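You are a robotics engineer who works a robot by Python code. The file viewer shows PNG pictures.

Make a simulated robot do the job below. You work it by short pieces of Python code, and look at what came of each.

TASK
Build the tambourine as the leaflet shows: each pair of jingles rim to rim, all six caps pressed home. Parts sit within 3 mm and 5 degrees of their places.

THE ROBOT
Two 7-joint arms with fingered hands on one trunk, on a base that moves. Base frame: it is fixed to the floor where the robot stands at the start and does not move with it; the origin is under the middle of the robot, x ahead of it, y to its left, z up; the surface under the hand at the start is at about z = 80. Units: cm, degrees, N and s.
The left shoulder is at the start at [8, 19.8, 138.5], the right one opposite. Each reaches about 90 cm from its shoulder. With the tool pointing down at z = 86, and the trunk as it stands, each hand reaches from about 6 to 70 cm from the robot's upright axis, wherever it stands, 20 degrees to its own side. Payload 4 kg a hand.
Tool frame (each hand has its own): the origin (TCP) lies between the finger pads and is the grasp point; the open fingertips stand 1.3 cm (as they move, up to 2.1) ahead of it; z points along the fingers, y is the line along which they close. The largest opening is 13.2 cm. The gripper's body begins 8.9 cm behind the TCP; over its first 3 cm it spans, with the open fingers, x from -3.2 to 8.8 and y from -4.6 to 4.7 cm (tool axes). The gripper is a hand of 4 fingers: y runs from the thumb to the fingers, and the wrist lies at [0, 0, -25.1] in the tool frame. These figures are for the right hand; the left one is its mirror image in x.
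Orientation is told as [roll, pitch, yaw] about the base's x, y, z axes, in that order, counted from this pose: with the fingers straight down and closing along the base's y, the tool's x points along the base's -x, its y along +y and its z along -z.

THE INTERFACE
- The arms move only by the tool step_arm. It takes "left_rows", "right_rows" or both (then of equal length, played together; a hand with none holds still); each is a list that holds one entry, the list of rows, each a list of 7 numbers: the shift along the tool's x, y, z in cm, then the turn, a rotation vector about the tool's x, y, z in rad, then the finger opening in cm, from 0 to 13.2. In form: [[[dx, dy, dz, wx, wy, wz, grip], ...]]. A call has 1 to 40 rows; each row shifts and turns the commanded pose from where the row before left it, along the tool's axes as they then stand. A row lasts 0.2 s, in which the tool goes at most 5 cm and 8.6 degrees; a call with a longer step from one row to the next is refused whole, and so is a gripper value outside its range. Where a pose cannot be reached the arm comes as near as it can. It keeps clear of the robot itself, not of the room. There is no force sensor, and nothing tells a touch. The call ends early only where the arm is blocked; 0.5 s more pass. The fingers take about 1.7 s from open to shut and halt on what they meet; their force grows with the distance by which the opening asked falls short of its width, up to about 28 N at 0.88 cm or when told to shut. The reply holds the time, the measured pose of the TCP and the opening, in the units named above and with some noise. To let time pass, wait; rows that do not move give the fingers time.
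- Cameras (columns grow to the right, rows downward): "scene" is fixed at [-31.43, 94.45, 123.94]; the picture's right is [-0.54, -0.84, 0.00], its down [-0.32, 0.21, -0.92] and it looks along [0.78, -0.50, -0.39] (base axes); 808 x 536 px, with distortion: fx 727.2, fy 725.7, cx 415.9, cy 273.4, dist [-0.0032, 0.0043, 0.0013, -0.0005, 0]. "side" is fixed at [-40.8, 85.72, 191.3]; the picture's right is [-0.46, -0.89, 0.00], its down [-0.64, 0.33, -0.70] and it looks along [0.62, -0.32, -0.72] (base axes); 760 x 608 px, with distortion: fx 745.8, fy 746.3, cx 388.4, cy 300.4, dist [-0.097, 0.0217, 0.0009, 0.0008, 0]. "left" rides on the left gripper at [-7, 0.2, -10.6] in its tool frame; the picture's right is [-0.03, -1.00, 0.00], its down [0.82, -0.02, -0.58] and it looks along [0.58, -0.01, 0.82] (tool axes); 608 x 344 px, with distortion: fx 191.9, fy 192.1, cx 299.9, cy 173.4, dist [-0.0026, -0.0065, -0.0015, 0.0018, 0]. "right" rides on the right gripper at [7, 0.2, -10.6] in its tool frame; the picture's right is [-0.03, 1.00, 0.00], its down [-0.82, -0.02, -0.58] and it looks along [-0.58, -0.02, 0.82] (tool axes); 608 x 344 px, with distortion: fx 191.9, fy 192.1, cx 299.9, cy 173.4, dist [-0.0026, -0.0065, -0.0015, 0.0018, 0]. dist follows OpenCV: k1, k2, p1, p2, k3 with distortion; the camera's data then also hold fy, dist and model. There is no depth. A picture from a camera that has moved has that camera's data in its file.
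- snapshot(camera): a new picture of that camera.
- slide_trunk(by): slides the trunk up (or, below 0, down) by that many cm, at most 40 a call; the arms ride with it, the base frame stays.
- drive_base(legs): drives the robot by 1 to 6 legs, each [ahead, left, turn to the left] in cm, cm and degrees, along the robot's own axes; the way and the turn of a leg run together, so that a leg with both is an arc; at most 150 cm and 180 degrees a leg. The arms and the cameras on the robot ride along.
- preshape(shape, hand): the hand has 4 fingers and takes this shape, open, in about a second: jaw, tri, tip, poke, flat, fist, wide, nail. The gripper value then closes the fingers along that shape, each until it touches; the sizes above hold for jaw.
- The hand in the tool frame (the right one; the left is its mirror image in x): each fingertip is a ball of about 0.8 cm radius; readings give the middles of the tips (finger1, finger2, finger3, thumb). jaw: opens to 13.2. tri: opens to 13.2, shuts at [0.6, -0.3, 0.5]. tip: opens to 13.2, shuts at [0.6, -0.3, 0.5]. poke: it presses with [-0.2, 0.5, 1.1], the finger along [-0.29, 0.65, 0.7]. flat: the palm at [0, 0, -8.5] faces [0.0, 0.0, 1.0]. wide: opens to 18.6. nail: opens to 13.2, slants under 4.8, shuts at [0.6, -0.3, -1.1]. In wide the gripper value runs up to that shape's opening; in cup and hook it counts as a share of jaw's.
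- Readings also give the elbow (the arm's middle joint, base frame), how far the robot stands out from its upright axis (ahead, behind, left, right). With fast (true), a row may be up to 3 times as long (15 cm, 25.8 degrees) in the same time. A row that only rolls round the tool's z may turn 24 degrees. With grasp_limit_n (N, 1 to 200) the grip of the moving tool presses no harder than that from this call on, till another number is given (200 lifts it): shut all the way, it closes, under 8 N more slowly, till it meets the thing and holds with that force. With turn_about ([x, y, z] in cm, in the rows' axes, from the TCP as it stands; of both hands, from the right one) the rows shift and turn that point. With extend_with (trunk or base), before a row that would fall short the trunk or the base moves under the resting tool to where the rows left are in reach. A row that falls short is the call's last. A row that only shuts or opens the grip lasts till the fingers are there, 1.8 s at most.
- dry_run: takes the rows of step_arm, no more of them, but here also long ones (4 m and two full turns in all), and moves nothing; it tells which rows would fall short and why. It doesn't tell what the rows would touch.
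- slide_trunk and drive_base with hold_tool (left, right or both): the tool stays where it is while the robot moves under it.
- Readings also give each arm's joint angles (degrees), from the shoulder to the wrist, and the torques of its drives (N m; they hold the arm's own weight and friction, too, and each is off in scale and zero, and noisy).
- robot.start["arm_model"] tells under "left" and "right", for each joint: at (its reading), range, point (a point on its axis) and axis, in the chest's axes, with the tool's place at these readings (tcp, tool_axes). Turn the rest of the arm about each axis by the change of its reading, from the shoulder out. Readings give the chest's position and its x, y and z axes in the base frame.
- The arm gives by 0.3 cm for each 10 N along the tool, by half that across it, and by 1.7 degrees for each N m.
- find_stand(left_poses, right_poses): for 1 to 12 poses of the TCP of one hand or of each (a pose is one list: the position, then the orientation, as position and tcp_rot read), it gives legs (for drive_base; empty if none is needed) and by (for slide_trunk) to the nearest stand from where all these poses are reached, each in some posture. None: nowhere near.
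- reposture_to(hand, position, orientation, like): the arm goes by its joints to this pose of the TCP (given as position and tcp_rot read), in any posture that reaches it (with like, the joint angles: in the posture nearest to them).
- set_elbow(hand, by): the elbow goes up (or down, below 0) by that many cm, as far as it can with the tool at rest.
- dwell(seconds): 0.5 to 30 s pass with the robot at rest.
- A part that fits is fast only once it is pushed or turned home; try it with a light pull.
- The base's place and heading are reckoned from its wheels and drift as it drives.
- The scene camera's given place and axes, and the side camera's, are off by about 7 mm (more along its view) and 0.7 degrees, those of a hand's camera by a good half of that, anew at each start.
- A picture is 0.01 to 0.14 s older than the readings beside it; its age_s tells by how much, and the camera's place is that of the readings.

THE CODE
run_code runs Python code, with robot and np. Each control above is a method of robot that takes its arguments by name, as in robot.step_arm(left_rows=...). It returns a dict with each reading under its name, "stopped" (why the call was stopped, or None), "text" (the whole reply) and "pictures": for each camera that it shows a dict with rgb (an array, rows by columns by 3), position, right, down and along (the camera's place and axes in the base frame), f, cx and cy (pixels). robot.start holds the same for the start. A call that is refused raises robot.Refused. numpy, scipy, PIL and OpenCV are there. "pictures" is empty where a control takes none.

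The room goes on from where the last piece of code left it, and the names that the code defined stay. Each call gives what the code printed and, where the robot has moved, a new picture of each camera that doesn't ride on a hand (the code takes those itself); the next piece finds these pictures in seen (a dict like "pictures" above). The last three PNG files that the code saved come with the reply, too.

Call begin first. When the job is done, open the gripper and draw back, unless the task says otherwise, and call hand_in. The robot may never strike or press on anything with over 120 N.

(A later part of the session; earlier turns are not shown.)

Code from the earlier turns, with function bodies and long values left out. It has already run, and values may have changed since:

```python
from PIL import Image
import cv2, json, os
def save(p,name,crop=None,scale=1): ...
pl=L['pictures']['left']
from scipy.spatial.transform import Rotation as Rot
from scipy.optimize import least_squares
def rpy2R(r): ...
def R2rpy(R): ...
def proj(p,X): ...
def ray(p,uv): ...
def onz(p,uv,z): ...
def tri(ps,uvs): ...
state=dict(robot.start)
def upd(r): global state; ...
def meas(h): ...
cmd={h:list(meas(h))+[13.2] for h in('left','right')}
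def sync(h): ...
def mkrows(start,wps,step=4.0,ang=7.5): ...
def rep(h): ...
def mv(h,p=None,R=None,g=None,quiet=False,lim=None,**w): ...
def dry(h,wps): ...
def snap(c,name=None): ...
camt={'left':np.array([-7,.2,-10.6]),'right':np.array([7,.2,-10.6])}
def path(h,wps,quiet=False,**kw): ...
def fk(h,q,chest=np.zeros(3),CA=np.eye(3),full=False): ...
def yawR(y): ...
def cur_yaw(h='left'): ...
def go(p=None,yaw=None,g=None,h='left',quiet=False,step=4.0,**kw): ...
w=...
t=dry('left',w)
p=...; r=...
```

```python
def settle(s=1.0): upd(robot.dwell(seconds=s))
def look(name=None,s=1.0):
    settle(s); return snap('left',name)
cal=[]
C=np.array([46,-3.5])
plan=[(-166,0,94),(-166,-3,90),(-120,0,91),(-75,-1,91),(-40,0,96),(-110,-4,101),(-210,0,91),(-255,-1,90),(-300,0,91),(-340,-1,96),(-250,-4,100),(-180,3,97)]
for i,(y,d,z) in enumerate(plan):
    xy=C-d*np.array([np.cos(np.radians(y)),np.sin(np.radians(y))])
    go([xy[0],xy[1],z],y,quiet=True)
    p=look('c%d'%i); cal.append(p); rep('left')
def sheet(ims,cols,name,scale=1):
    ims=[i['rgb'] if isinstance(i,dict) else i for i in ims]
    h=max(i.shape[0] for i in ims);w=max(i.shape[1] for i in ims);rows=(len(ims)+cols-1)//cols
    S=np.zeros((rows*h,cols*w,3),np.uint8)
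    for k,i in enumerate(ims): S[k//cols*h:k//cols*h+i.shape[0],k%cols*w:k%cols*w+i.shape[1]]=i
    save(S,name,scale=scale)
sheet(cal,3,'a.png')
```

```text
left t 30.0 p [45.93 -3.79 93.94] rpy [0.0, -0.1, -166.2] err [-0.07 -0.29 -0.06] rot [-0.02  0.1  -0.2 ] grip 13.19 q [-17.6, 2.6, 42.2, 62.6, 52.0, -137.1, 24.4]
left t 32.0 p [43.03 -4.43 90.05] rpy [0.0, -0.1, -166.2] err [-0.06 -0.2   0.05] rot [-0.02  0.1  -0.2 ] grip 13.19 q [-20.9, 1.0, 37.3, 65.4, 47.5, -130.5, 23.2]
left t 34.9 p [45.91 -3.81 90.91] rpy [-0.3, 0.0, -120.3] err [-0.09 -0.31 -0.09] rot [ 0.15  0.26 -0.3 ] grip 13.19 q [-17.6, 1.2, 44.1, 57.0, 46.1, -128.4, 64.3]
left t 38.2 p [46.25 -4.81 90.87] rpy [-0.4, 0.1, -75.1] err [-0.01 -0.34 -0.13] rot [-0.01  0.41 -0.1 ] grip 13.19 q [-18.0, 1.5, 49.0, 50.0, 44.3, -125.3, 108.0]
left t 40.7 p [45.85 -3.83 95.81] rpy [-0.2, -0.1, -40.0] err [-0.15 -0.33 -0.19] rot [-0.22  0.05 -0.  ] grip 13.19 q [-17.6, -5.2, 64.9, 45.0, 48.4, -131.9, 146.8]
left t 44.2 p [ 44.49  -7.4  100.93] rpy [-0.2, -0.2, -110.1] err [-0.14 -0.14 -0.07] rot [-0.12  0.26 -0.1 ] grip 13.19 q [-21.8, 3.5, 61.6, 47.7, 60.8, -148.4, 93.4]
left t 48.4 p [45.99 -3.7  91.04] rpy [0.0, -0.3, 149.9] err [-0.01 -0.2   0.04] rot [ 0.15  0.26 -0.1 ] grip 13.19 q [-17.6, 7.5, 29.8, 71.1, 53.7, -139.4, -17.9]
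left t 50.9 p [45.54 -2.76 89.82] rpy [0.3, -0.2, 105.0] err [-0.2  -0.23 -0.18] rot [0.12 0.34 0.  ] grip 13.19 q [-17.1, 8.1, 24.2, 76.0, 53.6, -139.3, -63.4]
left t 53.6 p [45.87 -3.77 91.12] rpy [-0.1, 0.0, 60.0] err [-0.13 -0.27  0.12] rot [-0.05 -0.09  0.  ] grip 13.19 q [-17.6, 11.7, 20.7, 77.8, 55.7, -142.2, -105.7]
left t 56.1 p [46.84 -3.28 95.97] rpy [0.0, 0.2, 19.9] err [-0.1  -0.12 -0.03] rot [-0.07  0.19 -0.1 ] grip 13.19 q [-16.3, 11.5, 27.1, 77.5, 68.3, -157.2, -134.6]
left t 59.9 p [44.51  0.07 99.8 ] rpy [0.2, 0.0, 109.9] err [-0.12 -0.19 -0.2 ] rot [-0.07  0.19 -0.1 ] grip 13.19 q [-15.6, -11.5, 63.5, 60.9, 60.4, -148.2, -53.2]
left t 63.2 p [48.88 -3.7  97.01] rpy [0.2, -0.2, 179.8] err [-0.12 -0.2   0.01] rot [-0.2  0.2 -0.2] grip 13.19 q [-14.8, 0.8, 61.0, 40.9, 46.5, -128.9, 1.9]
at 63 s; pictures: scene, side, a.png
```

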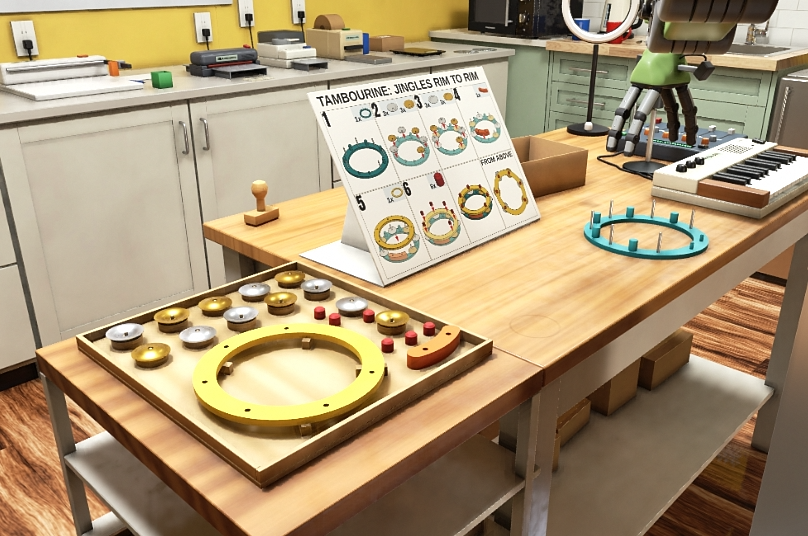

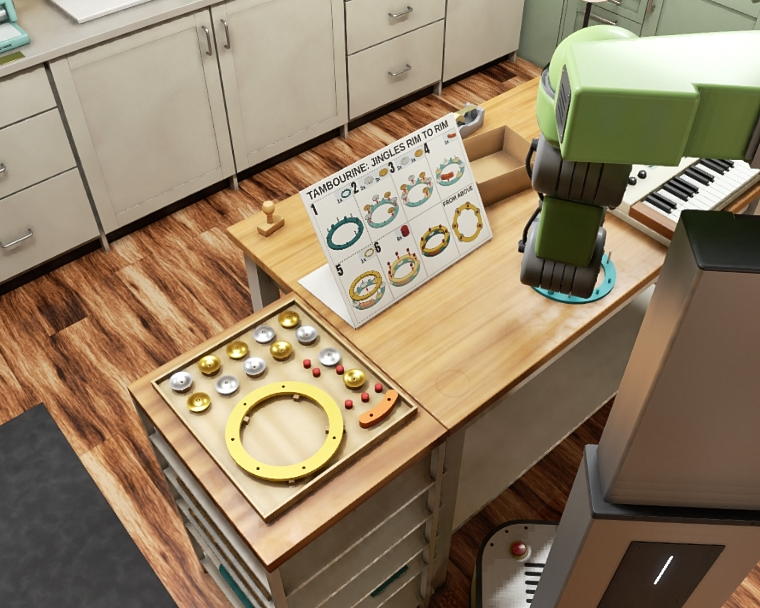

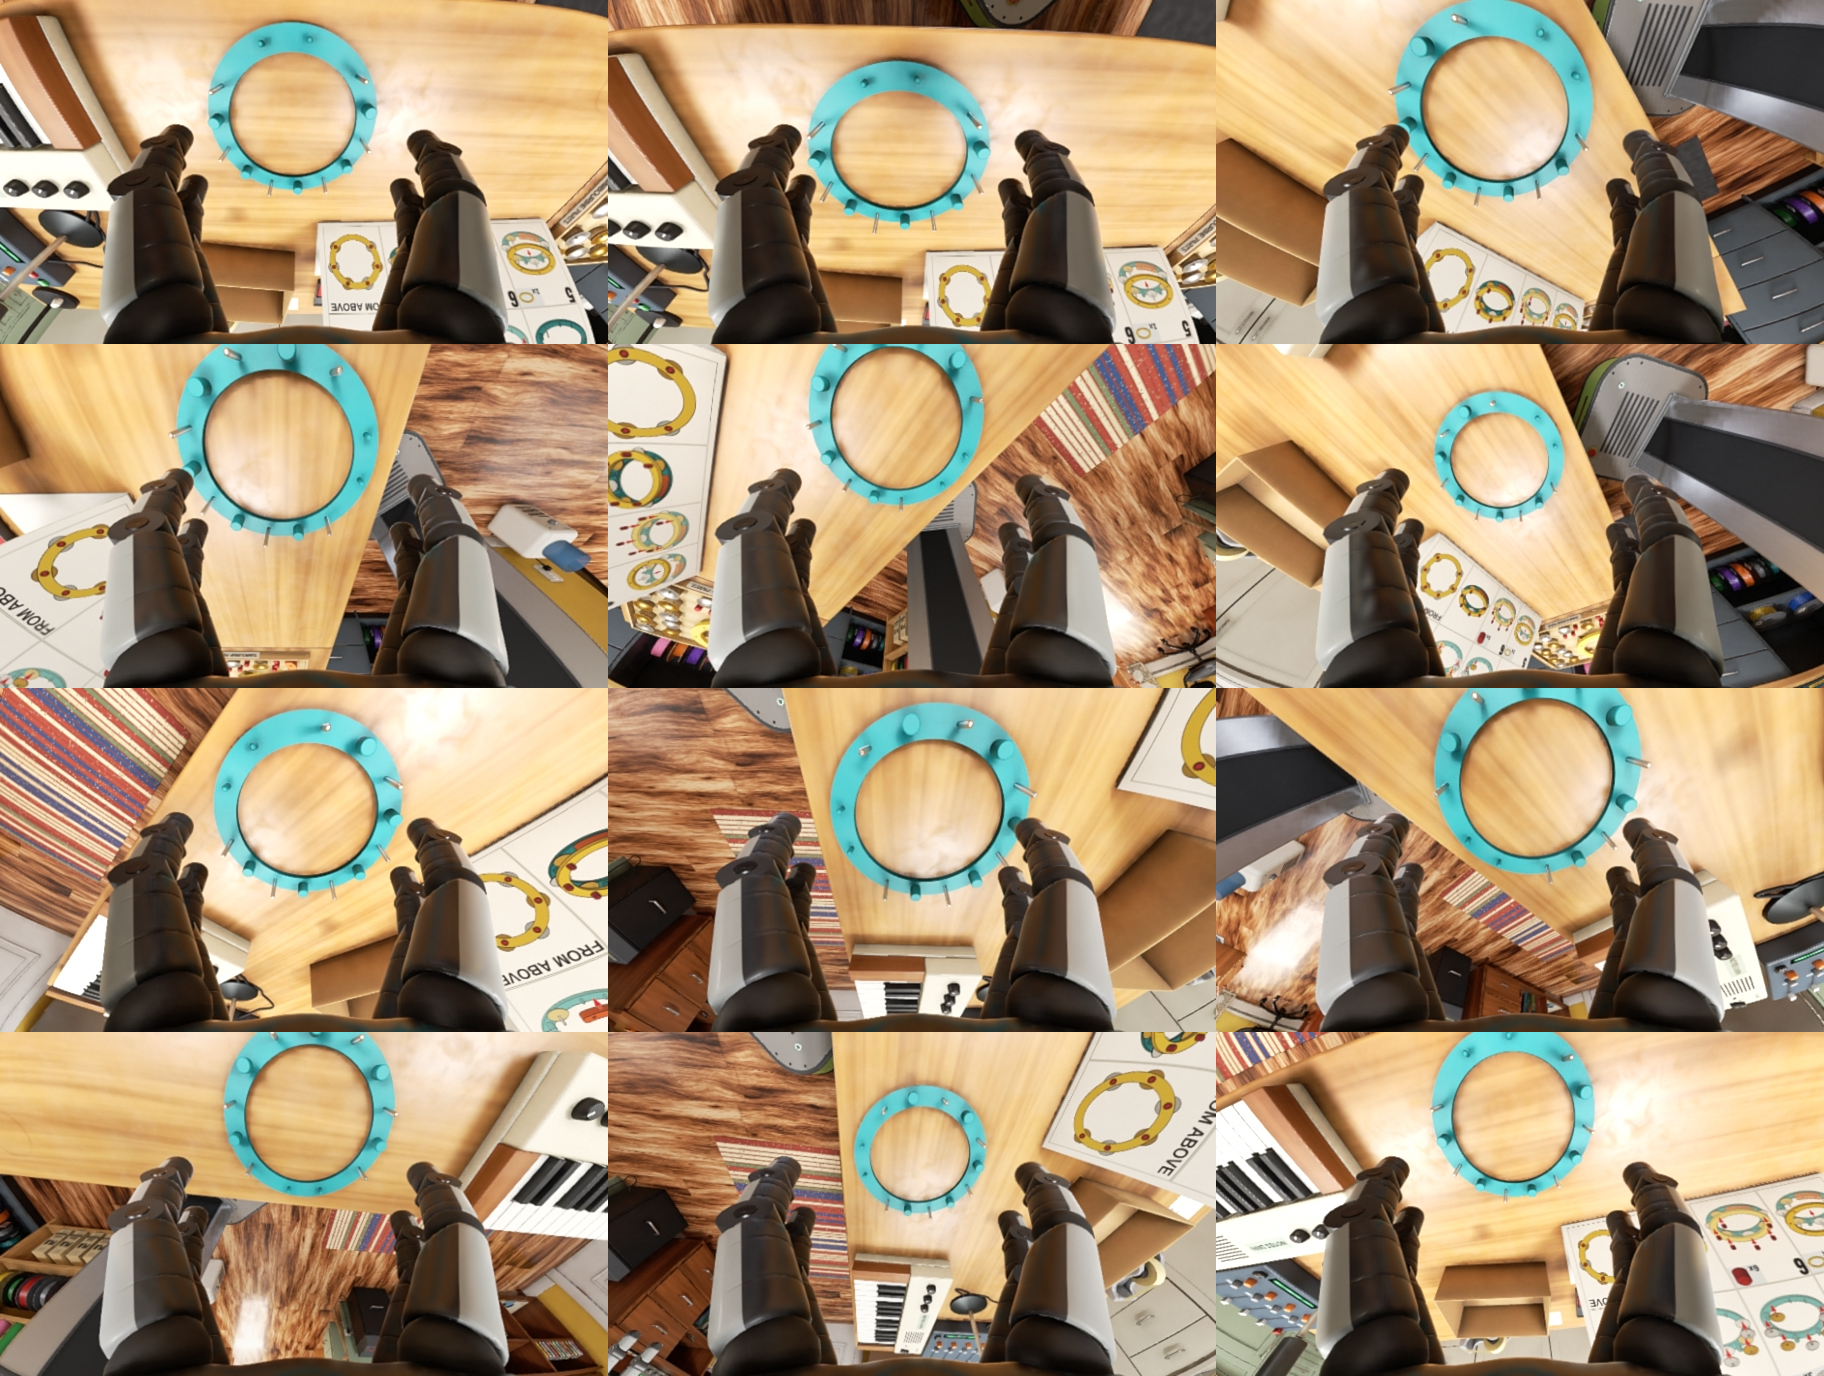

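```python
save(cal[7],'a.png',crop=(210,0,440,220),scale=6)
save(cal[1],'b.png',crop=(185,45,400,245),scale=6)
p=cal[0]; P,R=p['tcp']; print(R.T@(p['position']-P), R.T@p['right'],R.T@p['down'],R.T@p['along'])
for p in cal:
    P,R=p['tcp']; print(np.round(R.T@(p['position']-P),3), np.round(np.r_[R.T@p['right'],R.T@p['down'],R.T@p['along']]*1000,1),p['age_s'])
```

```text
[ -6.96   0.05 -10.46] [-0.03 -1.   -0.  ] [ 0.82 -0.02 -0.58] [ 0.58 -0.02  0.82]
[ -6.96   0.05 -10.46] [ -28.9 -999.5   -0.5  817.   -23.4 -576.2  576.   -17.1  817.3] 0.115
[ -6.79   0.2  -10.35] [ -26.9 -999.7    0.9  817.7  -22.6 -575.1  575.   -14.7  818.1] 0.123
[ -6.92   0.14 -10.55] [ -26.8 -999.6   -1.   816.   -21.2 -577.6  577.4  -16.3  816.3] 0.126
[ -6.9    0.18 -10.63] [ -27.8 -999.6    0.1  816.   -22.7 -577.6  577.4  -15.9  816.2] 0.128
[ -7.     0.2  -10.64] [ -25.2 -999.7   -0.3  815.5  -20.4 -578.5  578.3  -14.8  815.6] 0.133
[ -6.97   0.37 -10.54] [ -28.4 -999.6   -3.   814.8  -21.4 -579.3  579.   -18.8  815.1] 0.133
[ -7.01   0.13 -10.6 ] [ -25.  -999.7    1.4  816.4  -21.2 -577.   576.9  -13.2  816.8] 0.114
[ -6.94   0.08 -10.64] [ -24.4 -999.8   -1.6  816.7  -18.9 -576.8  576.6  -15.4  816.9] 0.119
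[ -7.12  -0.07 -10.35] [ -25.  -999.7    4.1  815.9  -22.8 -577.7  577.6  -11.   816.2] 0.123
[ -7.09   0.19 -10.46] [ -26.6 -999.7    0.6  815.3  -22.2 -578.6  578.4  -15.   815.6] 0.128
[ -6.87   0.17 -10.47] [ -23.2 -999.8   -3.7  817.1  -16.9 -576.3  576.   -16.4  817.3] 0.127
[ -6.95   0.12 -10.46] [ -24.6 -999.6   -2.4  816.6  -18.7 -576.9  576.7  -16.1  816.7] 0.129
at 63 s; pictures: a.png, b.png
```

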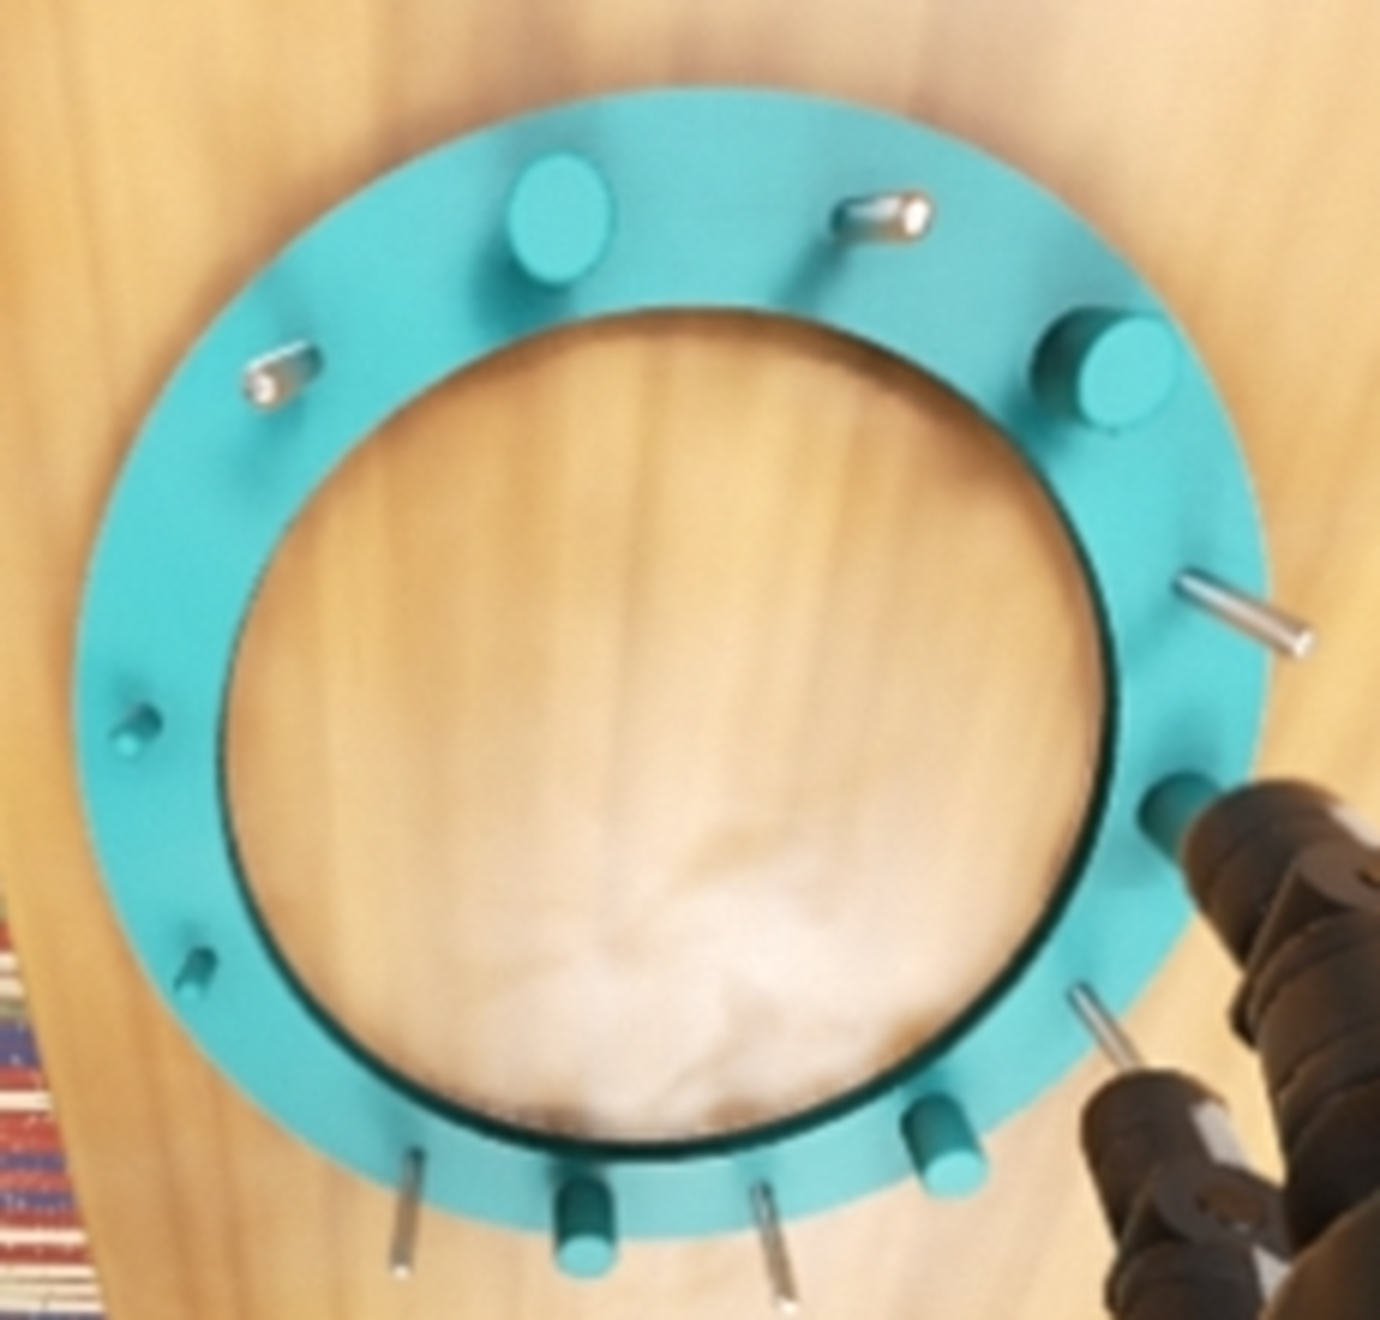

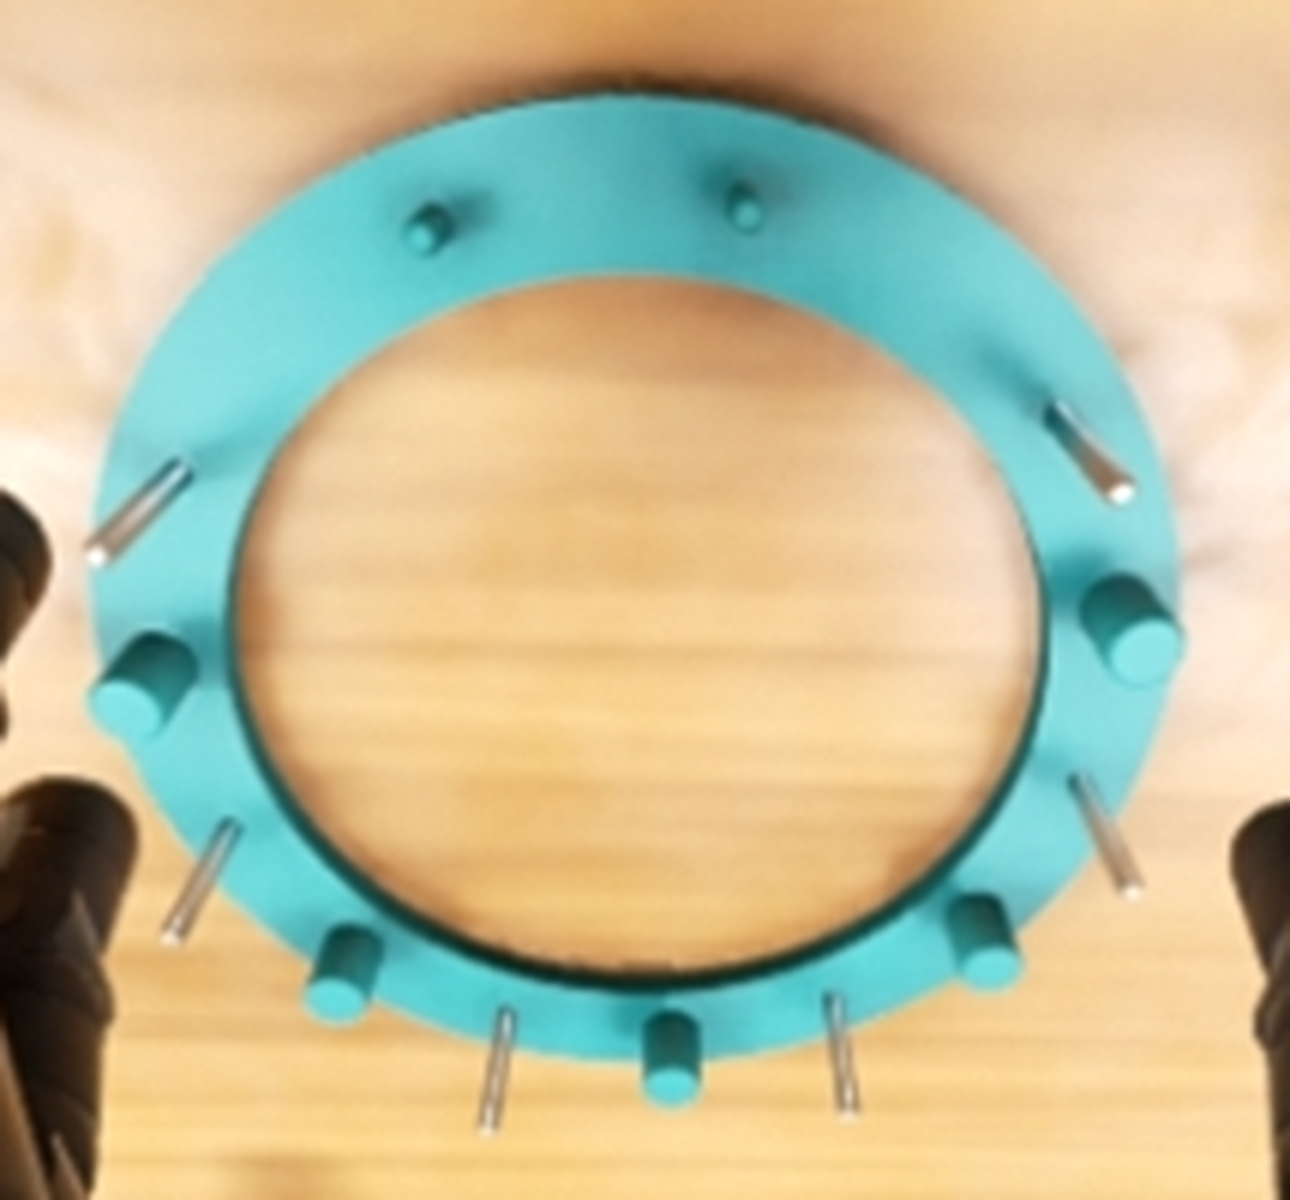

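```python
def camR(p):
    M=np.stack([p['right'],p['down'],p['along']],1); U,_,V=np.linalg.svd(M); return U@V
Rs=[p['tcp'][1].T@camR(p) for p in cal]+[pl and rpy2R(robot.start['left_tcp_rot']).T@camR(pl)]
Rtc=Rot.from_matrix(Rs).mean().as_matrix(); print(np.round(Rtc.T,4))
def tcp_from(p):
    R=camR(p)@Rtc.T; return p['position']-R@camt['left'],R
for p in cal:
    P,R=tcp_from(p); Pc,Rc=p['cmd']; Pm,Rm=p['tcp']
    print(P-Pc,np.degrees(Rot.from_matrix(R@Rc.T).as_rotvec()),'|',Pm-Pc,np.degrees(Rot.from_matrix(Rm@Rc.T).as_rotvec()))
for i in range(3):
    p=look(s=0.5); print(p['position'],p['along']*1000,state['left_position'],state['left_tcp_rot'])
```

```text
[[-0.03 -1.   -0.  ]
 [ 0.82 -0.02 -0.58]
 [ 0.58 -0.02  0.82]]
[-0.09 -0.11 -0.21] [-0.04  0.18 -0.03] | [-0.07 -0.29 -0.06] [-0.02  0.1  -0.2 ]
[ 0.12 -0.17 -0.22] [-0.15  0.23 -0.14] | [-0.06 -0.2   0.05] [-0.02  0.1  -0.2 ]
[-0.11 -0.2  -0.14] [ 0.18  0.28 -0.25] | [-0.09 -0.31 -0.09] [ 0.15  0.26 -0.3 ]
[-0.07 -0.25 -0.09] [0.02 0.38 0.  ] | [-0.01 -0.34 -0.13] [-0.01  0.41 -0.1 ]
[-0.16 -0.32 -0.14] [-0.16  0.1  -0.04] | [-0.15 -0.33 -0.19] [-0.22  0.05 -0.  ]
[-0.   -0.13 -0.12] [0.06 0.35 0.04] | [-0.14 -0.14 -0.07] [-0.12  0.26 -0.1 ]
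[ 0.   -0.16  0.04] [ 0.07  0.34 -0.15] | [-0.01 -0.2   0.04] [ 0.15  0.26 -0.1 ]
[-0.07 -0.25 -0.15] [ 0.18  0.29 -0.09] | [-0.2  -0.23 -0.18] [0.12 0.34 0.  ]
[ 0.12 -0.28 -0.13] [ 0.06  0.16 -0.05] | [-0.13 -0.27  0.12] [-0.05 -0.09  0.  ]
[-0.02 -0.09 -0.16] [-0.04  0.29 -0.06] | [-0.1  -0.12 -0.03] [-0.07  0.19 -0.1 ]
[-0.04 -0.29 -0.34] [ 0.07  0.05 -0.26] | [-0.12 -0.19 -0.2 ] [-0.07  0.19 -0.1 ]
[-0.07 -0.11 -0.13] [-0.09  0.23 -0.28] | [-0.12 -0.2   0.01] [-0.2  0.2 -0.2]
[ 41.97  -3.76 107.49] [ 573.8   11.3 -818.9] [48.88, -3.71, 97.01] [0.2, -0.2, 179.8]
[ 41.97  -3.76 107.49] [ 573.8   11.3 -818.9] [48.88, -3.71, 97.01] [0.2, -0.2, 179.7]
[ 41.97  -3.76 107.49] [ 573.8   11.3 -818.9] [48.88, -3.71, 97.01] [0.2, -0.2, 179.8]
at 65 s; pictures: scene, side
```

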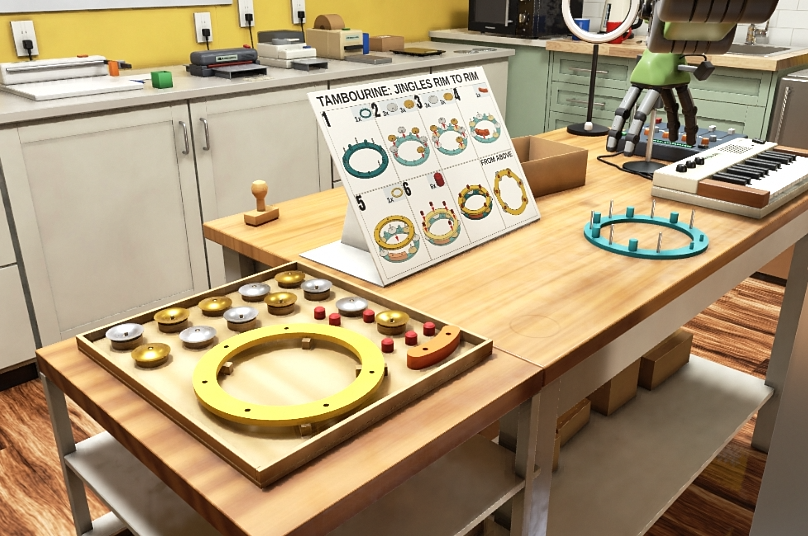

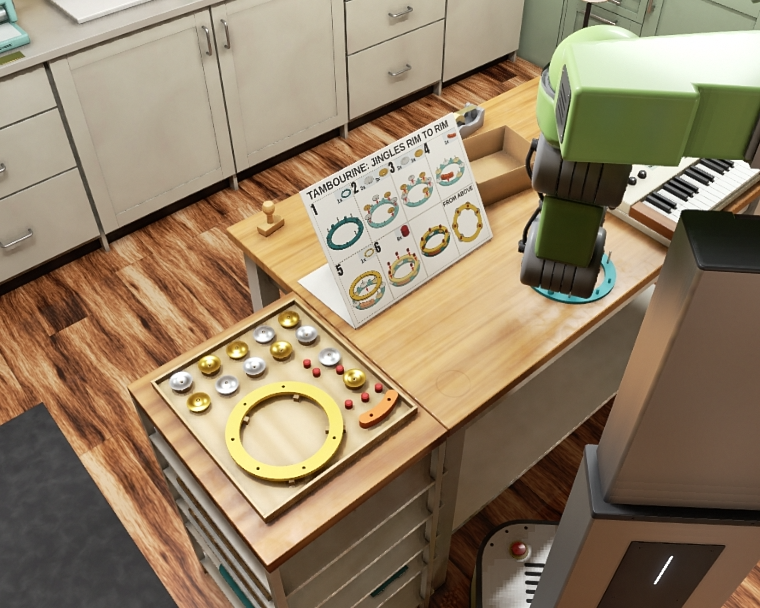

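```python
def uv7(x,y): return np.array([210+x/6-.5,y/6-.5])
def uv1(x,y): return np.array([185+x/6-.5,45+y/6-.5])
# view1: pins from right-near (image right top) clockwise
pins1=[(1122,491),(1133,890),(848,1112),(487,1128),(173,938),(97,553)]
pins7=[(262,386),(912,214),(1302,641),None,(790,1305),(401,1271)]
for a,b in zip(pins1,pins7):
    if b: print('pin',*tri([cal[1],cal[7]],[uv1(*a),uv7(*b)]))
for a,b in [((1146,650),(560,217)),((990,965),(1127,370)),((338,1000),(952,1172)),((127,710),(585,1255))]:
    print('post',*tri([cal[1],cal[7]],[uv1(*a),uv7(*b)]))
for a,b in [((746,212),(127,742)),((427,238),(189,990))]:
    print('peg',*tri([cal[1],cal[7]],[uv1(*a),uv7(*b)]))
for a,b in [((1057,412),(303,360)),((1080,782),(850,218)),((835,1000),(1186,580)),((230,826),(762,1190)),((180,470),(413,1157))]:
    print('pinfoot',*tri([cal[1],cal[7]],[uv1(*a),uv7(*b)]))
print(onz(cal[7],[uv7(*a) for a in [(75,720),(700,86),(1272,620),(650,1240),(215,760),(700,305),(1120,700),(640,1163)]],80.7))
```

```text
pin [40.84  1.44 84.35] [0.6758160864373453, 0.8491039049713269]
pin [47.69  5.23 84.33] [0.543419655375378, 0.9201820714793506]
pin [55.14  2.4  84.17] [0.5266697691651215, 0.8120592531850985]
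pin [ 53.52 -11.73  84.42] [0.4444423212626947, 0.3948438880390771]
pin [ 45.72 -12.92  84.51] [0.2691685841290873, 0.1949143966483128]
post [43.86  4.09 82.53] [0.6130392207944358, 0.9114039111606822]
post [51.76  4.64 82.4 ] [0.5587149001820657, 0.9055250202536924]
post [56.13 -8.79 82.79] [0.7122951687337248, 0.7359400423378853]
post [ 49.67 -13.14  82.82] [0.7520986831256637, 0.6088562683419689]
peg [39.06 -4.69 82.05] [1.0186674460343066, 0.9202650164410572]
peg [40.6  -9.1  82.29] [0.49019898743371926, 0.3842218086848526]
pinfoot [40.78  1.4  80.9 ] [1.0419095562770002, 1.2728807950026217]
pinfoot [47.73  5.23 80.86] [0.5158837487570423, 0.8210678343035877]
pinfoot [54.94  2.39 81.03] [0.67347845543701, 0.9955735964763047]
pinfoot [ 53.51 -11.77  80.97] [0.5483920001409014, 0.49879218416838605]
pinfoot [ 45.65 -12.88  81.18] [0.48516264975600837, 0.3740741117321123]
[[ 37.73  -5.11  80.7 ]
 [ 45.19   6.03  80.7 ]
 [ 56.78   2.27  80.7 ]
 [ 51.64 -14.17  80.7 ]
 [ 40.2   -5.15  80.7 ]
 [ 46.07   3.73  80.7 ]
 [ 55.11   0.37  80.7 ]
 [ 50.62 -11.95  80.7 ]]
at 65 s; pictures: none, as the robot has not moved
```

```python
from scipy.ndimage import map_coordinates, gaussian_filter1d, gaussian_filter
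def samp(img,uv):
    uv=np.asarray(uv); sh=uv.shape[:-1]; u=uv[...,0].ravel();v=uv[...,1].ravel()
    if img.ndim==2: return map_coordinates(img,[v,u],order=1,mode='nearest').reshape(sh)
    return np.stack([map_coordinates(img[...,k],[v,u],order=1,mode='nearest').reshape(sh) for k in range(img.shape[2])],-1)
def withpose(p,pos,Rc):
    q={k:v for k,v in p.items()}; q['position']=pos;q['right']=Rc[:,0];q['down']=Rc[:,1];q['along']=Rc[:,2]; return q
mount=np.zeros(6)   # correction in tool frame (cm, deg)
def cam_at(p,P,R,m=None):
    m=mount if m is None else m
    return withpose(p,P+R@(camt['left']+m[:3]),R@Rot.from_rotvec(np.radians(m[3:])).as_matrix()@Rtc)
def avgpose(p):
    P1,R1=tcp_from(p);P2,R2=p['tcp']
    return (P1+P2)/2,Rot.from_matrix([R1,R2]).mean().as_matrix()
def pert(P,R,d): return P+d[:3],Rot.from_rotvec(np.radians(d[3:])).as_matrix()@R
def circ(c,r,z,a):
    a=np.radians(np.asarray(a,float)); return np.stack([c[0]+r*np.cos(a),c[1]+r*np.sin(a),np.zeros_like(a)+z],-1)
def inimg(p,uv,m=3): 
    h,w=p['rgb'].shape[:2]; return (uv[...,0]>m)&(uv[...,0]<w-1-m)&(uv[...,1]>m)&(uv[...,1]<h-1-m)
def edge_search(ch,uv,n,W,minstep):
    # finds a falling edge of ch along n; returns offset, ok
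    t=np.arange(-W-1.5,W+1.51,0.25)
    pr=samp(ch,uv[:,None,:]+t[None,:,None]*n[:,None,:])
    g=-gaussian_filter1d(pr,2.0,axis=1,order=1)*4
    gg=g.copy(); gg[:,np.abs(t)>W]=-1e9
    k=gg.argmax(1); i=np.arange(len(k)); a,b,c=g[i,k-1],g[i,k],g[i,k+1]
    den=a-2*b+c; off=t[k]+0.25*np.where(den<-1e-6,0.5*(a-c)/np.where(den<-1e-6,den,-1),0)
    ok=(b>minstep)&(b>=a)&(b>=c)
    return off,ok
RG=dict(c=np.array([48.2,-4.0]),a=18.7,z=80.9,Ro=10.55,Ri=8.05,Rp=9.3,sp=50.,ztop=84.3,zpost=82.7)
def pin_ang(G): return G['a']+G['sp']*(2.5-np.arange(6))
def post_ang(G): return G['a']+G['sp']*(2-np.arange(5))
def ring_obs(q,G,W=3,pins=range(6),zr=None):
    img=q['rgb'].astype(float); teal=(img[...,1]+img[...,2])/2-img[...,0]
    obs=[]
    A=np.arange(0,360,3.)
    for key,sg in(('Ro',1),('Ri',-1)):
        X=circ(G['c'],G[key],G['z'],A+G['a']); uv=proj(q,X)
        T=proj(q,circ(G['c'],G[key],G['z'],A+G['a']+.5))-uv; T/=np.linalg.norm(T,axis=1,keepdims=True)
        n=np.stack([T[:,1],-T[:,0]],1); o=proj(q,circ(G['c'],G[key]+sg*.1,G['z'],A+G['a']))-uv
        n*=np.sign((o*n).sum(1))[:,None]
        off,ok=edge_search(teal,uv,n,W,18)
        e=uv+off[:,None]*n
        wall=((proj(q,X-[0,0,.8])-uv)*n).sum(1)   # >0: side wall visible
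        ins=samp(img,e-2*n); out=samp(img,e+2.5*n)
        ok&=inimg(q,e)&(samp(teal,e-2*n)>55)&(ins[:,1]>130)
        occl=(wall<-0.2)&(out[:,0]>140)&(samp(teal,e+2.5*n)<0)
        wl=(wall>2.2)&(samp(img,e+1.3*n)[:,1]<110)
        for k in np.where(ok&(occl|wl))[0]: obs.append((key+('o' if occl[k] else 'w'),A[k],0,e[k],n[k]))
    for i in pins:
        zs=np.arange(G['z']+.5,G['ztop']-.3,.3) if zr is None else np.arange(zr[0],zr[1],.3)
        X=circ(G['c'],G['Rp'],zs,np.full(len(zs),pin_ang(G)[i])); uv=proj(q,X)
        T=uv[-1]-uv[0]
        if np.linalg.norm(T)/(zs[-1]-zs[0])<3: continue
        T/=np.linalg.norm(T); n=np.array([T[1],-T[0]])
        for k in range(len(zs)):
            if not inimg(q,uv[k],6): continue
            c0=0
            hw=0.2*q['f']/((X[k]-q['position'])@q['along'])*1.15+2.0
            good=True
            for it in range(3):
                t=np.linspace(-hw,hw,31)+c0; pr=samp(img,uv[k]+t[:,None]*n)
                bg=pr[0]+(pr[-1]-pr[0])*np.linspace(0,1,31)[:,None]
                d=np.minimum(np.linalg.norm(pr-bg,axis=1),70); d=np.maximum(d-10,0)
                if d.sum()<100: good=False;break
                c0=(d*t).sum()/d.sum()
            if good and abs(c0)<W and np.linalg.norm(pr[0]-pr[-1])<45 and pr[0].max()>120: obs.append(('pin',i,zs[k]-G['z'],uv[k]+c0*n,n))
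    return obs
def pack(obs):
    D={}
    for k in set(o[0] for o in obs):
        oo=[o for o in obs if o[0]==k]; D[k]=[np.array([o[j] for o in oo]) for j in(1,2,3,4)]
    return D
def ring_res(q,G,D):
    out=[]
    for k in sorted(D):
        a,z,e,n=D[k]
        if k=='pin': X=circ(G['c'],G['Rp'],G['z']+z,pin_ang(G)[a.astype(int)]+G.get('da',np.zeros(6))[a.astype(int)]); w=0.7
        else: X=circ(G['c'],G[k[:2]],G['z'],a+G['a']); w=1
        r=((proj(q,X)-e)*n).sum(1)
        if k!='pin': r=r+G.get('b'+k[2],0)
        out.append(r*w)
    return np.concatenate(out) if out else np.zeros(0)
def BA(views,G,m,devs,W):
    base=[avgpose(p) for p in views]
    Ds=[pack(ring_obs(cam_at(p,*pert(*b,d),m),G,W)) for p,b,d in zip(views,base,devs)]
    keys=['a','z','Ro','Ri','Rp','sp','bo','bw']
    def un(x):
        g=dict(G); g['c']=x[:2]
        for i,k in enumerate(keys): g[k]=x[2+i]
        return g,x[10:16],x[16:].reshape(-1,6)
    def f(x):
        g,m_,dv=un(x)
        r=[ring_res(cam_at(p,*pert(*b,d),m_),g,D)/0.3 for p,b,d,D in zip(views,base,dv,Ds)]
        r=[np.sign(a)*np.sqrt(2*(np.sqrt(1+a*a)-1)) for a in r]
        return np.concatenate(r+[(dv/np.array([.05,.05,.05,.08,.08,.08])).ravel(),m_/np.array([.4,.4,.4,.5,.5,.5]),[g['bo']/.3,g['bw']/.3]])
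    x0=np.r_[G['c'],[G.get(k,0) for k in keys],m,np.ravel(devs)]
    s=least_squares(f,x0); g,m_,dv=un(s.x)
    sd_=np.sqrt(np.diag(np.linalg.inv(s.jac.T@s.jac)))
    rr=np.concatenate([ring_res(cam_at(p,*pert(*b,d),m_),g,D) for p,b,d,D in zip(views,base,dv,Ds)])
    print('n',len(rr),'rms',rr.std(),'mad',np.median(abs(rr)),'sd',sd_[:16])
    return g,m_,dv,Ds
devs=np.zeros((12,6)); G=dict(RG)
for W in(5,3,2):
    G,mount,devs,Ds=BA(cal,G,mount,devs,W)
    print({k:np.round(v,3) for k,v in G.items()},mount)
print(devs)
for p,d in zip(cal,devs):
    P,R=pert(*avgpose(p),d); print(P-p['cmd'][0],np.degrees(Rot.from_matrix(R@p['cmd'][1].T).as_rotvec()))
```

```text
n 1792 rms 0.583511194738701 mad 0.07702688510454242 sd [0.02 0.02 0.35 0.41 0.04 0.03 0.03 0.02 0.07 0.05 0.04 0.05 0.4  0.05 0.05 0.35]
{'c': array([48.23, -3.99]), 'a': np.float64(19.089), 'z': np.float64(81.253), 'Ro': np.float64(10.312), 'Ri': np.float64(7.93), 'Rp': np.float64(9.117), 'sp': np.float64(49.968), 'ztop': np.float64(84.3), 'zpost': np.float64(82.7), 'bo': np.float64(0.034), 'bw': np.float64(1.342)} [ 0.15  0.17  0.03  0.5  -0.13 -0.37]
n 1726 rms 0.354651112086328 mad 0.0759127755239081 sd [0.02 0.02 0.35 0.41 0.04 0.03 0.03 0.02 0.06 0.05 0.04 0.05 0.4  0.05 0.05 0.35]
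{'c': array([48.24, -3.99]), 'a': np.float64(19.116), 'z': np.float64(81.235), 'Ro': np.float64(10.333), 'Ri': np.float64(7.937), 'Rp': np.float64(9.131), 'sp': np.float64(49.959), 'ztop': np.float64(84.3), 'zpost': np.float64(82.7), 'bo': np.float64(-0.04), 'bw': np.float64(1.268)} [ 0.14  0.17  0.02  0.49 -0.13 -0.38]
n 1717 rms 0.23721128377848905 mad 0.07347467722167914 sd [0.02 0.02 0.35 0.41 0.04 0.03 0.03 0.02 0.06 0.05 0.04 0.05 0.4  0.05 0.05 0.35]
{'c': array([48.23, -3.99]), 'a': np.float64(19.111), 'z': np.float64(81.246), 'Ro': np.float64(10.327), 'Ri': np.float64(7.934), 'Rp': np.float64(9.126), 'sp': np.float64(49.958), 'ztop': np.float64(84.3), 'zpost': np.float64(82.7), 'bo': np.float64(-0.027), 'bw': np.float64(1.286)} [ 0.14  0.17  0.02  0.49 -0.12 -0.37]
[[ 0.   -0.03  0.05 -0.02  0.02  0.07]
 [-0.    0.04 -0.02 -0.03  0.07  0.07]
 [ 0.04  0.   -0.05 -0.01  0.04  0.05]
 [-0.    0.    0.01  0.02 -0.07 -0.  ]
 [ 0.1   0.02 -0.    0.   -0.02 -0.08]
 [-0.02 -0.    0.02  0.01  0.01  0.09]
 [-0.08  0.04 -0.02 -0.05  0.05  0.01]
 [ 0.03 -0.02  0.05 -0.03 -0.04 -0.04]
 [-0.03  0.01 -0.02  0.   -0.03 -0.07]
 [-0.05 -0.06  0.03 -0.07  0.01 -0.08]
 [ 0.04 -0.03  0.04 -0.05 -0.06 -0.06]
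 [-0.    0.02 -0.08 -0.01 -0.02  0.05]]
[-0.07 -0.23 -0.09] [-0.05  0.16 -0.05]
[ 0.03 -0.15 -0.11] [-0.11  0.23 -0.1 ]
[-0.06 -0.25 -0.16] [ 0.16  0.31 -0.22]
[-0.04 -0.3  -0.1 ] [ 0.03  0.33 -0.05]
[-0.05 -0.31 -0.17] [-0.19  0.05 -0.1 ]
[-0.09 -0.14 -0.07] [-0.02  0.32  0.06]
[-0.08 -0.14  0.02] [ 0.05  0.34 -0.11]
[-0.11 -0.26 -0.11] [ 0.11  0.28 -0.08]
[-0.04 -0.26 -0.02] [ 0.01  0.   -0.1 ]
[-0.12 -0.17 -0.07] [-0.13  0.25 -0.16]
[-0.04 -0.26 -0.23] [-0.04  0.06 -0.24]
[-0.1  -0.13 -0.14] [-0.16  0.19 -0.18]
at 65 s; pictures: none, as the robot has not moved
```

```python
base=yawR(-170)
for i,(rv,pp) in enumerate([((25,0,0),(47,-4,94)),((-25,0,0),(47,-4,94)),((0,28,0),(47,-4,93)),((0,-25,0),(46,-4,93)),((0,0,0),(46,-4,89))]):
    R=base@Rot.from_rotvec(np.radians(rv)).as_matrix()
    w=[dict(p=pp,R=R)]
    t=dry('left',w)
    if not t.startswith('every'): print(t); continue
    path('left',w,quiet=True); p=look(); cal.append(p); rep('left')
sheet(cal[12:],3,'a.png')
```

```text
left t 67.0 p [46.97 -4.44 93.87] rpy [-24.9, -0.4, -170.1] err [-0.03 -0.44 -0.13] rot [-0.17  0.38 -0.1 ] grip 13.19 q [-22.8, 31.4, 39.0, 13.2, 39.0, -134.3, 22.6]
left t 69.9 p [46.92 -4.23 93.92] rpy [24.8, -0.4, -170.0] err [-0.08 -0.23 -0.08] rot [ 0.13  0.43 -0.  ] grip 13.19 q [-8.5, -20.7, 58.9, 64.0, 47.3, -100.1, -8.9]
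left t 72.4 p [46.78 -4.32 92.96] rpy [-0.1, 27.7, -169.9] err [-0.22 -0.32 -0.04] rot [0.03 0.31 0.15] grip 13.19 q [-31.1, -12.1, 55.5, 55.0, 8.4, -108.4, 15.2]
left t 75.6 p [45.87 -4.32 92.86] rpy [0.4, -25.1, -170.1] err [-0.13 -0.32 -0.14] rot [-0.37  0.04  0.07] grip 13.19 q [-7.9, 16.3, 50.7, 19.7, 65.5, -128.8, 6.6]
left t 77.7 p [45.8  -4.24 89.  ] rpy [0.0, -0.3, -170.1] err [-0.2  -0.24  0.  ] rot [-0.05  0.3  -0.1 ] grip 13.19 q [-18.0, -1.5, 53.5, 41.6, 38.3, -114.6, 6.8]
at 78 s; pictures: scene, side, a.png
```

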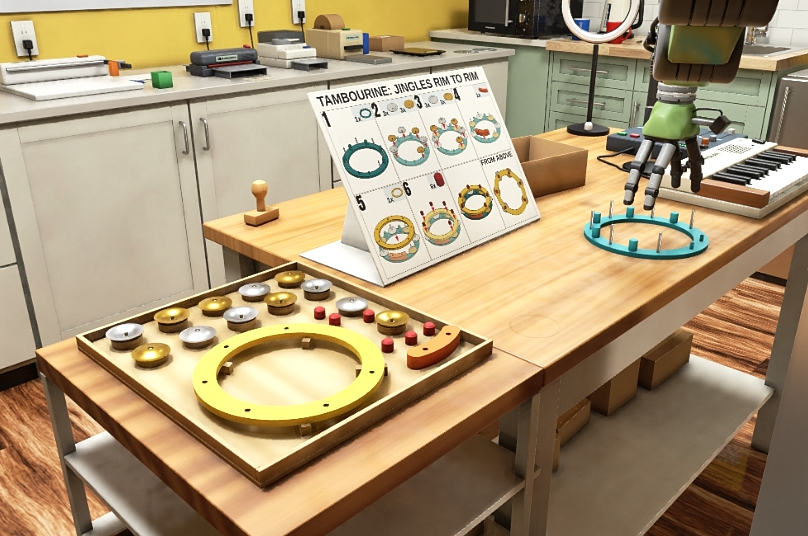

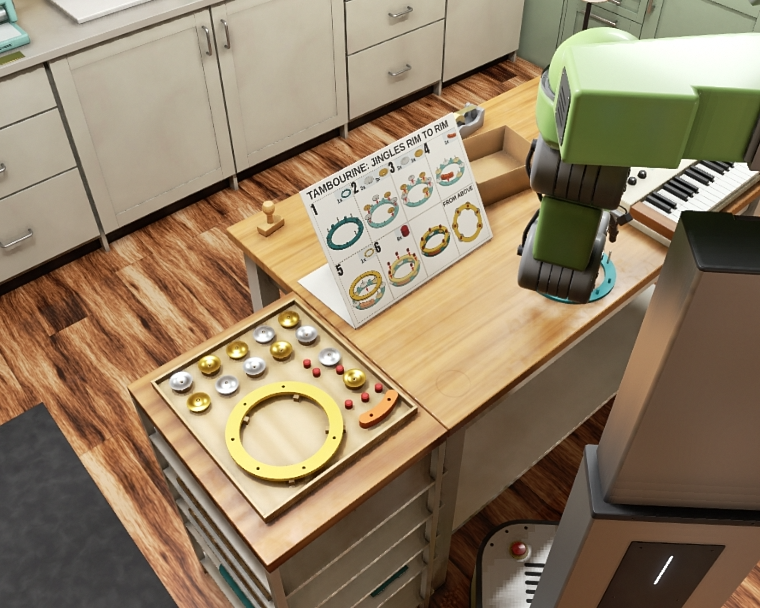

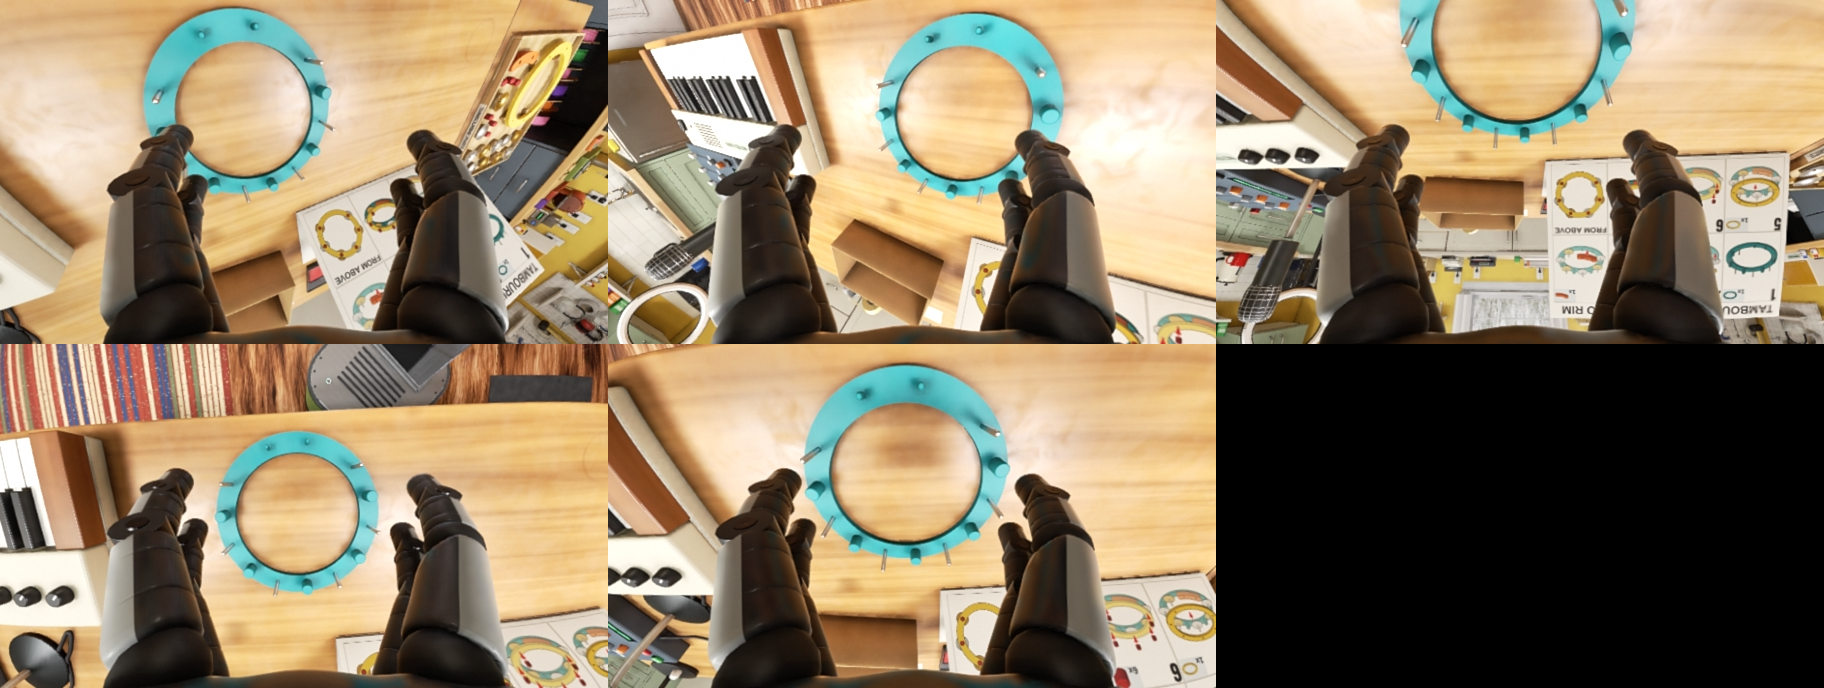

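```python
def ring_obs(q,G,W=3,pins=range(6),zr=None):
    img=q['rgb'].astype(float); teal=(img[...,1]+img[...,2])/2-img[...,0]; gb=(img[...,1]+img[...,2])/2
    obs=[]
    A=np.arange(0,360,3.)
    for key,sg in(('Ro',1),('Ri',-1)):
        X=circ(G['c'],G[key],G['z'],A+G['a']); uv=proj(q,X)
        T=proj(q,circ(G['c'],G[key],G['z'],A+G['a']+.5))-uv; T/=np.linalg.norm(T,axis=1,keepdims=True)
        n=np.stack([T[:,1],-T[:,0]],1); o=proj(q,circ(G['c'],G[key]+sg*.1,G['z'],A+G['a']))-uv
        n*=np.sign((o*n).sum(1))[:,None]
        wall=((proj(q,X-[0,0,.8])-uv)*n).sum(1)   # >0: side wall visible
        off,ok=edge_search(teal,uv,n,W,18); e=uv+off[:,None]*n
        ins=samp(img,e-2*n); out=samp(img,e+2.5*n)
        ok&=inimg(q,e)&(samp(teal,e-2*n)>55)&(ins[:,1]>130)&(wall<-0.2)&(out[:,0]>140)&(samp(teal,e+2.5*n)<0)
        for k in np.where(ok)[0]: obs.append((key+'o',A[k],0,e[k],n[k]))
        off,ok=edge_search(gb,uv,n,W,18); e=uv+off[:,None]*n
        ins=samp(img,e-2*n)
        ok&=inimg(q,e)&(samp(teal,e-2*n)>55)&(ins[:,1]>130)&(wall>2.2)&(samp(img,e+1.3*n)[:,1]<110)&(samp(teal,e+1.0*n)>8)
        for k in np.where(ok)[0]: obs.append((key+'w',A[k],0,e[k],n[k]))
    for i in pins:
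        zs=np.arange(G['z']+.5,G['ztop']-.3,.3) if zr is None else np.arange(zr[0],zr[1],.3)
        X=circ(G['c'],G['Rp'],zs,np.full(len(zs),pin_ang(G)[i])); uv=proj(q,X)
        T=uv[-1]-uv[0]
        if np.linalg.norm(T)/(zs[-1]-zs[0])<3: continue
        T/=np.linalg.norm(T); n=np.array([T[1],-T[0]])
        for k in range(len(zs)):
            if not inimg(q,uv[k],6): continue
            c0=0
            hw=0.2*q['f']/((X[k]-q['position'])@q['along'])*1.15+2.0
            good=True
            for it in range(3):
                t=np.linspace(-hw,hw,31)+c0; pr=samp(img,uv[k]+t[:,None]*n)
                bg=pr[0]+(pr[-1]-pr[0])*np.linspace(0,1,31)[:,None]
                d=np.minimum(np.linalg.norm(pr-bg,axis=1),70); d=np.maximum(d-10,0)
                if d.sum()<100: good=False;break
                c0=(d*t).sum()/d.sum()
            if good and abs(c0)<W and np.linalg.norm(pr[0]-pr[-1])<45 and pr[0].max()>120: obs.append(('pin',i,zs[k]-G['z'],uv[k]+c0*n,n))
    return obs
devs=np.vstack([devs,np.zeros((len(cal)-len(devs),6))]); G['bw']=0
for W in(3,2):
    G,mount,devs,Ds=BA(cal,G,mount,devs,W)
    print({k:np.round(v,3).tolist() for k,v in G.items()},mount)
print(devs[12:])
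calq=[cam_at(p,*pert(*avgpose(p),d)) for p,d in zip(cal,devs)]
def overlay(q,curves=(),pts=(),crop=None,scale=5):
    h,w=q['rgb'].shape[:2]; crop=crop or (0,0,w,h)
    im=np.array(Image.fromarray(q['rgb']).crop(crop).resize((int((crop[2]-crop[0])*scale),int((crop[3]-crop[1])*scale)),Image.BICUBIC))
    cols=[(255,0,0),(0,0,255),(0,160,0),(255,0,255)]
    def tp(X): return (proj(q,X)+.5-crop[:2])*scale-.5
    for c in curves:
        col=cols[0]
        if isinstance(c,tuple): c,col=c[0],cols[c[1]]
        cv2.polylines(im,[np.round(tp(c)*16).astype(np.int32)],False,col,1,cv2.LINE_AA,4)
    for X in pts:
        for u in tp(X): cv2.drawMarker(im,tuple(int(round(a)) for a in u),(255,0,255),cv2.MARKER_CROSS,9,1)
    return im
AA=np.linspace(0,360,73)
def pinxy(G): return circ(G['c'],G['Rp'],0,pin_ang(G))[:,:2]
def pegxy(G): return circ(G['c'],G['Rp'],0,G['a']+180+np.array([-15,15]))[:,:2]
def ringcurves(G):
    c=[circ(G['c'],G['Ro'],G['z'],AA),circ(G['c'],G['Ri'],G['z'],AA),(circ(G['c'],G['Ri'],G['z']-.8,AA),1)]
    for xy in pinxy(G): c+=[circ(xy,.2,G['z'],AA),circ(xy,.2,G['ztop'],AA)]
    for xy in circ(G['c'],G['Rp'],0,post_ang(G))[:,:2]: c+=[circ(xy,.65,G['z'],AA),circ(xy,.65,G['zpost'],AA)]
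    for xy in pegxy(G): c+=[circ(xy,.25,G['z'],AA),circ(xy,.25,G['z']+1.2,AA)]
    return c
G['ztop']=G['z']+3.4;G['zpost']=G['z']+1.7
save(overlay(calq[7],ringcurves(G),crop=(210,0,440,220),scale=6),'a.png')
save(overlay(calq[14],ringcurves(G),crop=(170,0,440,160),scale=6),'b.png')
```

```text
n 3213 rms 0.3212781849995257 mad 0.06778842542593524 sd [0.02 0.02 0.13 0.07 0.04 0.03 0.03 0.02 0.04 0.03 0.03 0.03 0.07 0.04 0.04 0.13]
{'c': [48.246, -4.0], 'a': 18.909, 'z': 80.716, 'Ro': 10.361, 'Ri': 7.963, 'Rp': 9.161, 'sp': 49.946, 'ztop': 84.3, 'zpost': 82.7, 'bo': -0.012, 'bw': 0.079} [ 0.09  0.13  0.48  0.47 -0.1  -0.18]
n 3340 rms 0.1948786654198403 mad 0.06825961827257113 sd [0.02 0.02 0.13 0.07 0.04 0.03 0.03 0.02 0.04 0.03 0.03 0.03 0.07 0.03 0.04 0.13]
{'c': [48.246, -3.998], 'a': 18.947, 'z': 80.715, 'Ro': 10.356, 'Ri': 7.96, 'Rp': 9.158, 'sp': 49.953, 'ztop': 84.3, 'zpost': 82.7, 'bo': 0.002, 'bw': 0.064} [ 0.1   0.13  0.48  0.46 -0.11 -0.21]
[[-0.05  0.01  0.07  0.04  0.02  0.1 ]
 [-0.06 -0.02 -0.01 -0.03  0.03 -0.01]
 [ 0.    0.01 -0.03  0.04 -0.02 -0.04]
 [ 0.01  0.05 -0.01  0.01 -0.01  0.03]
 [-0.02 -0.06  0.04 -0.05  0.02  0.04]]
at 78 s; pictures: a.png, b.png
```

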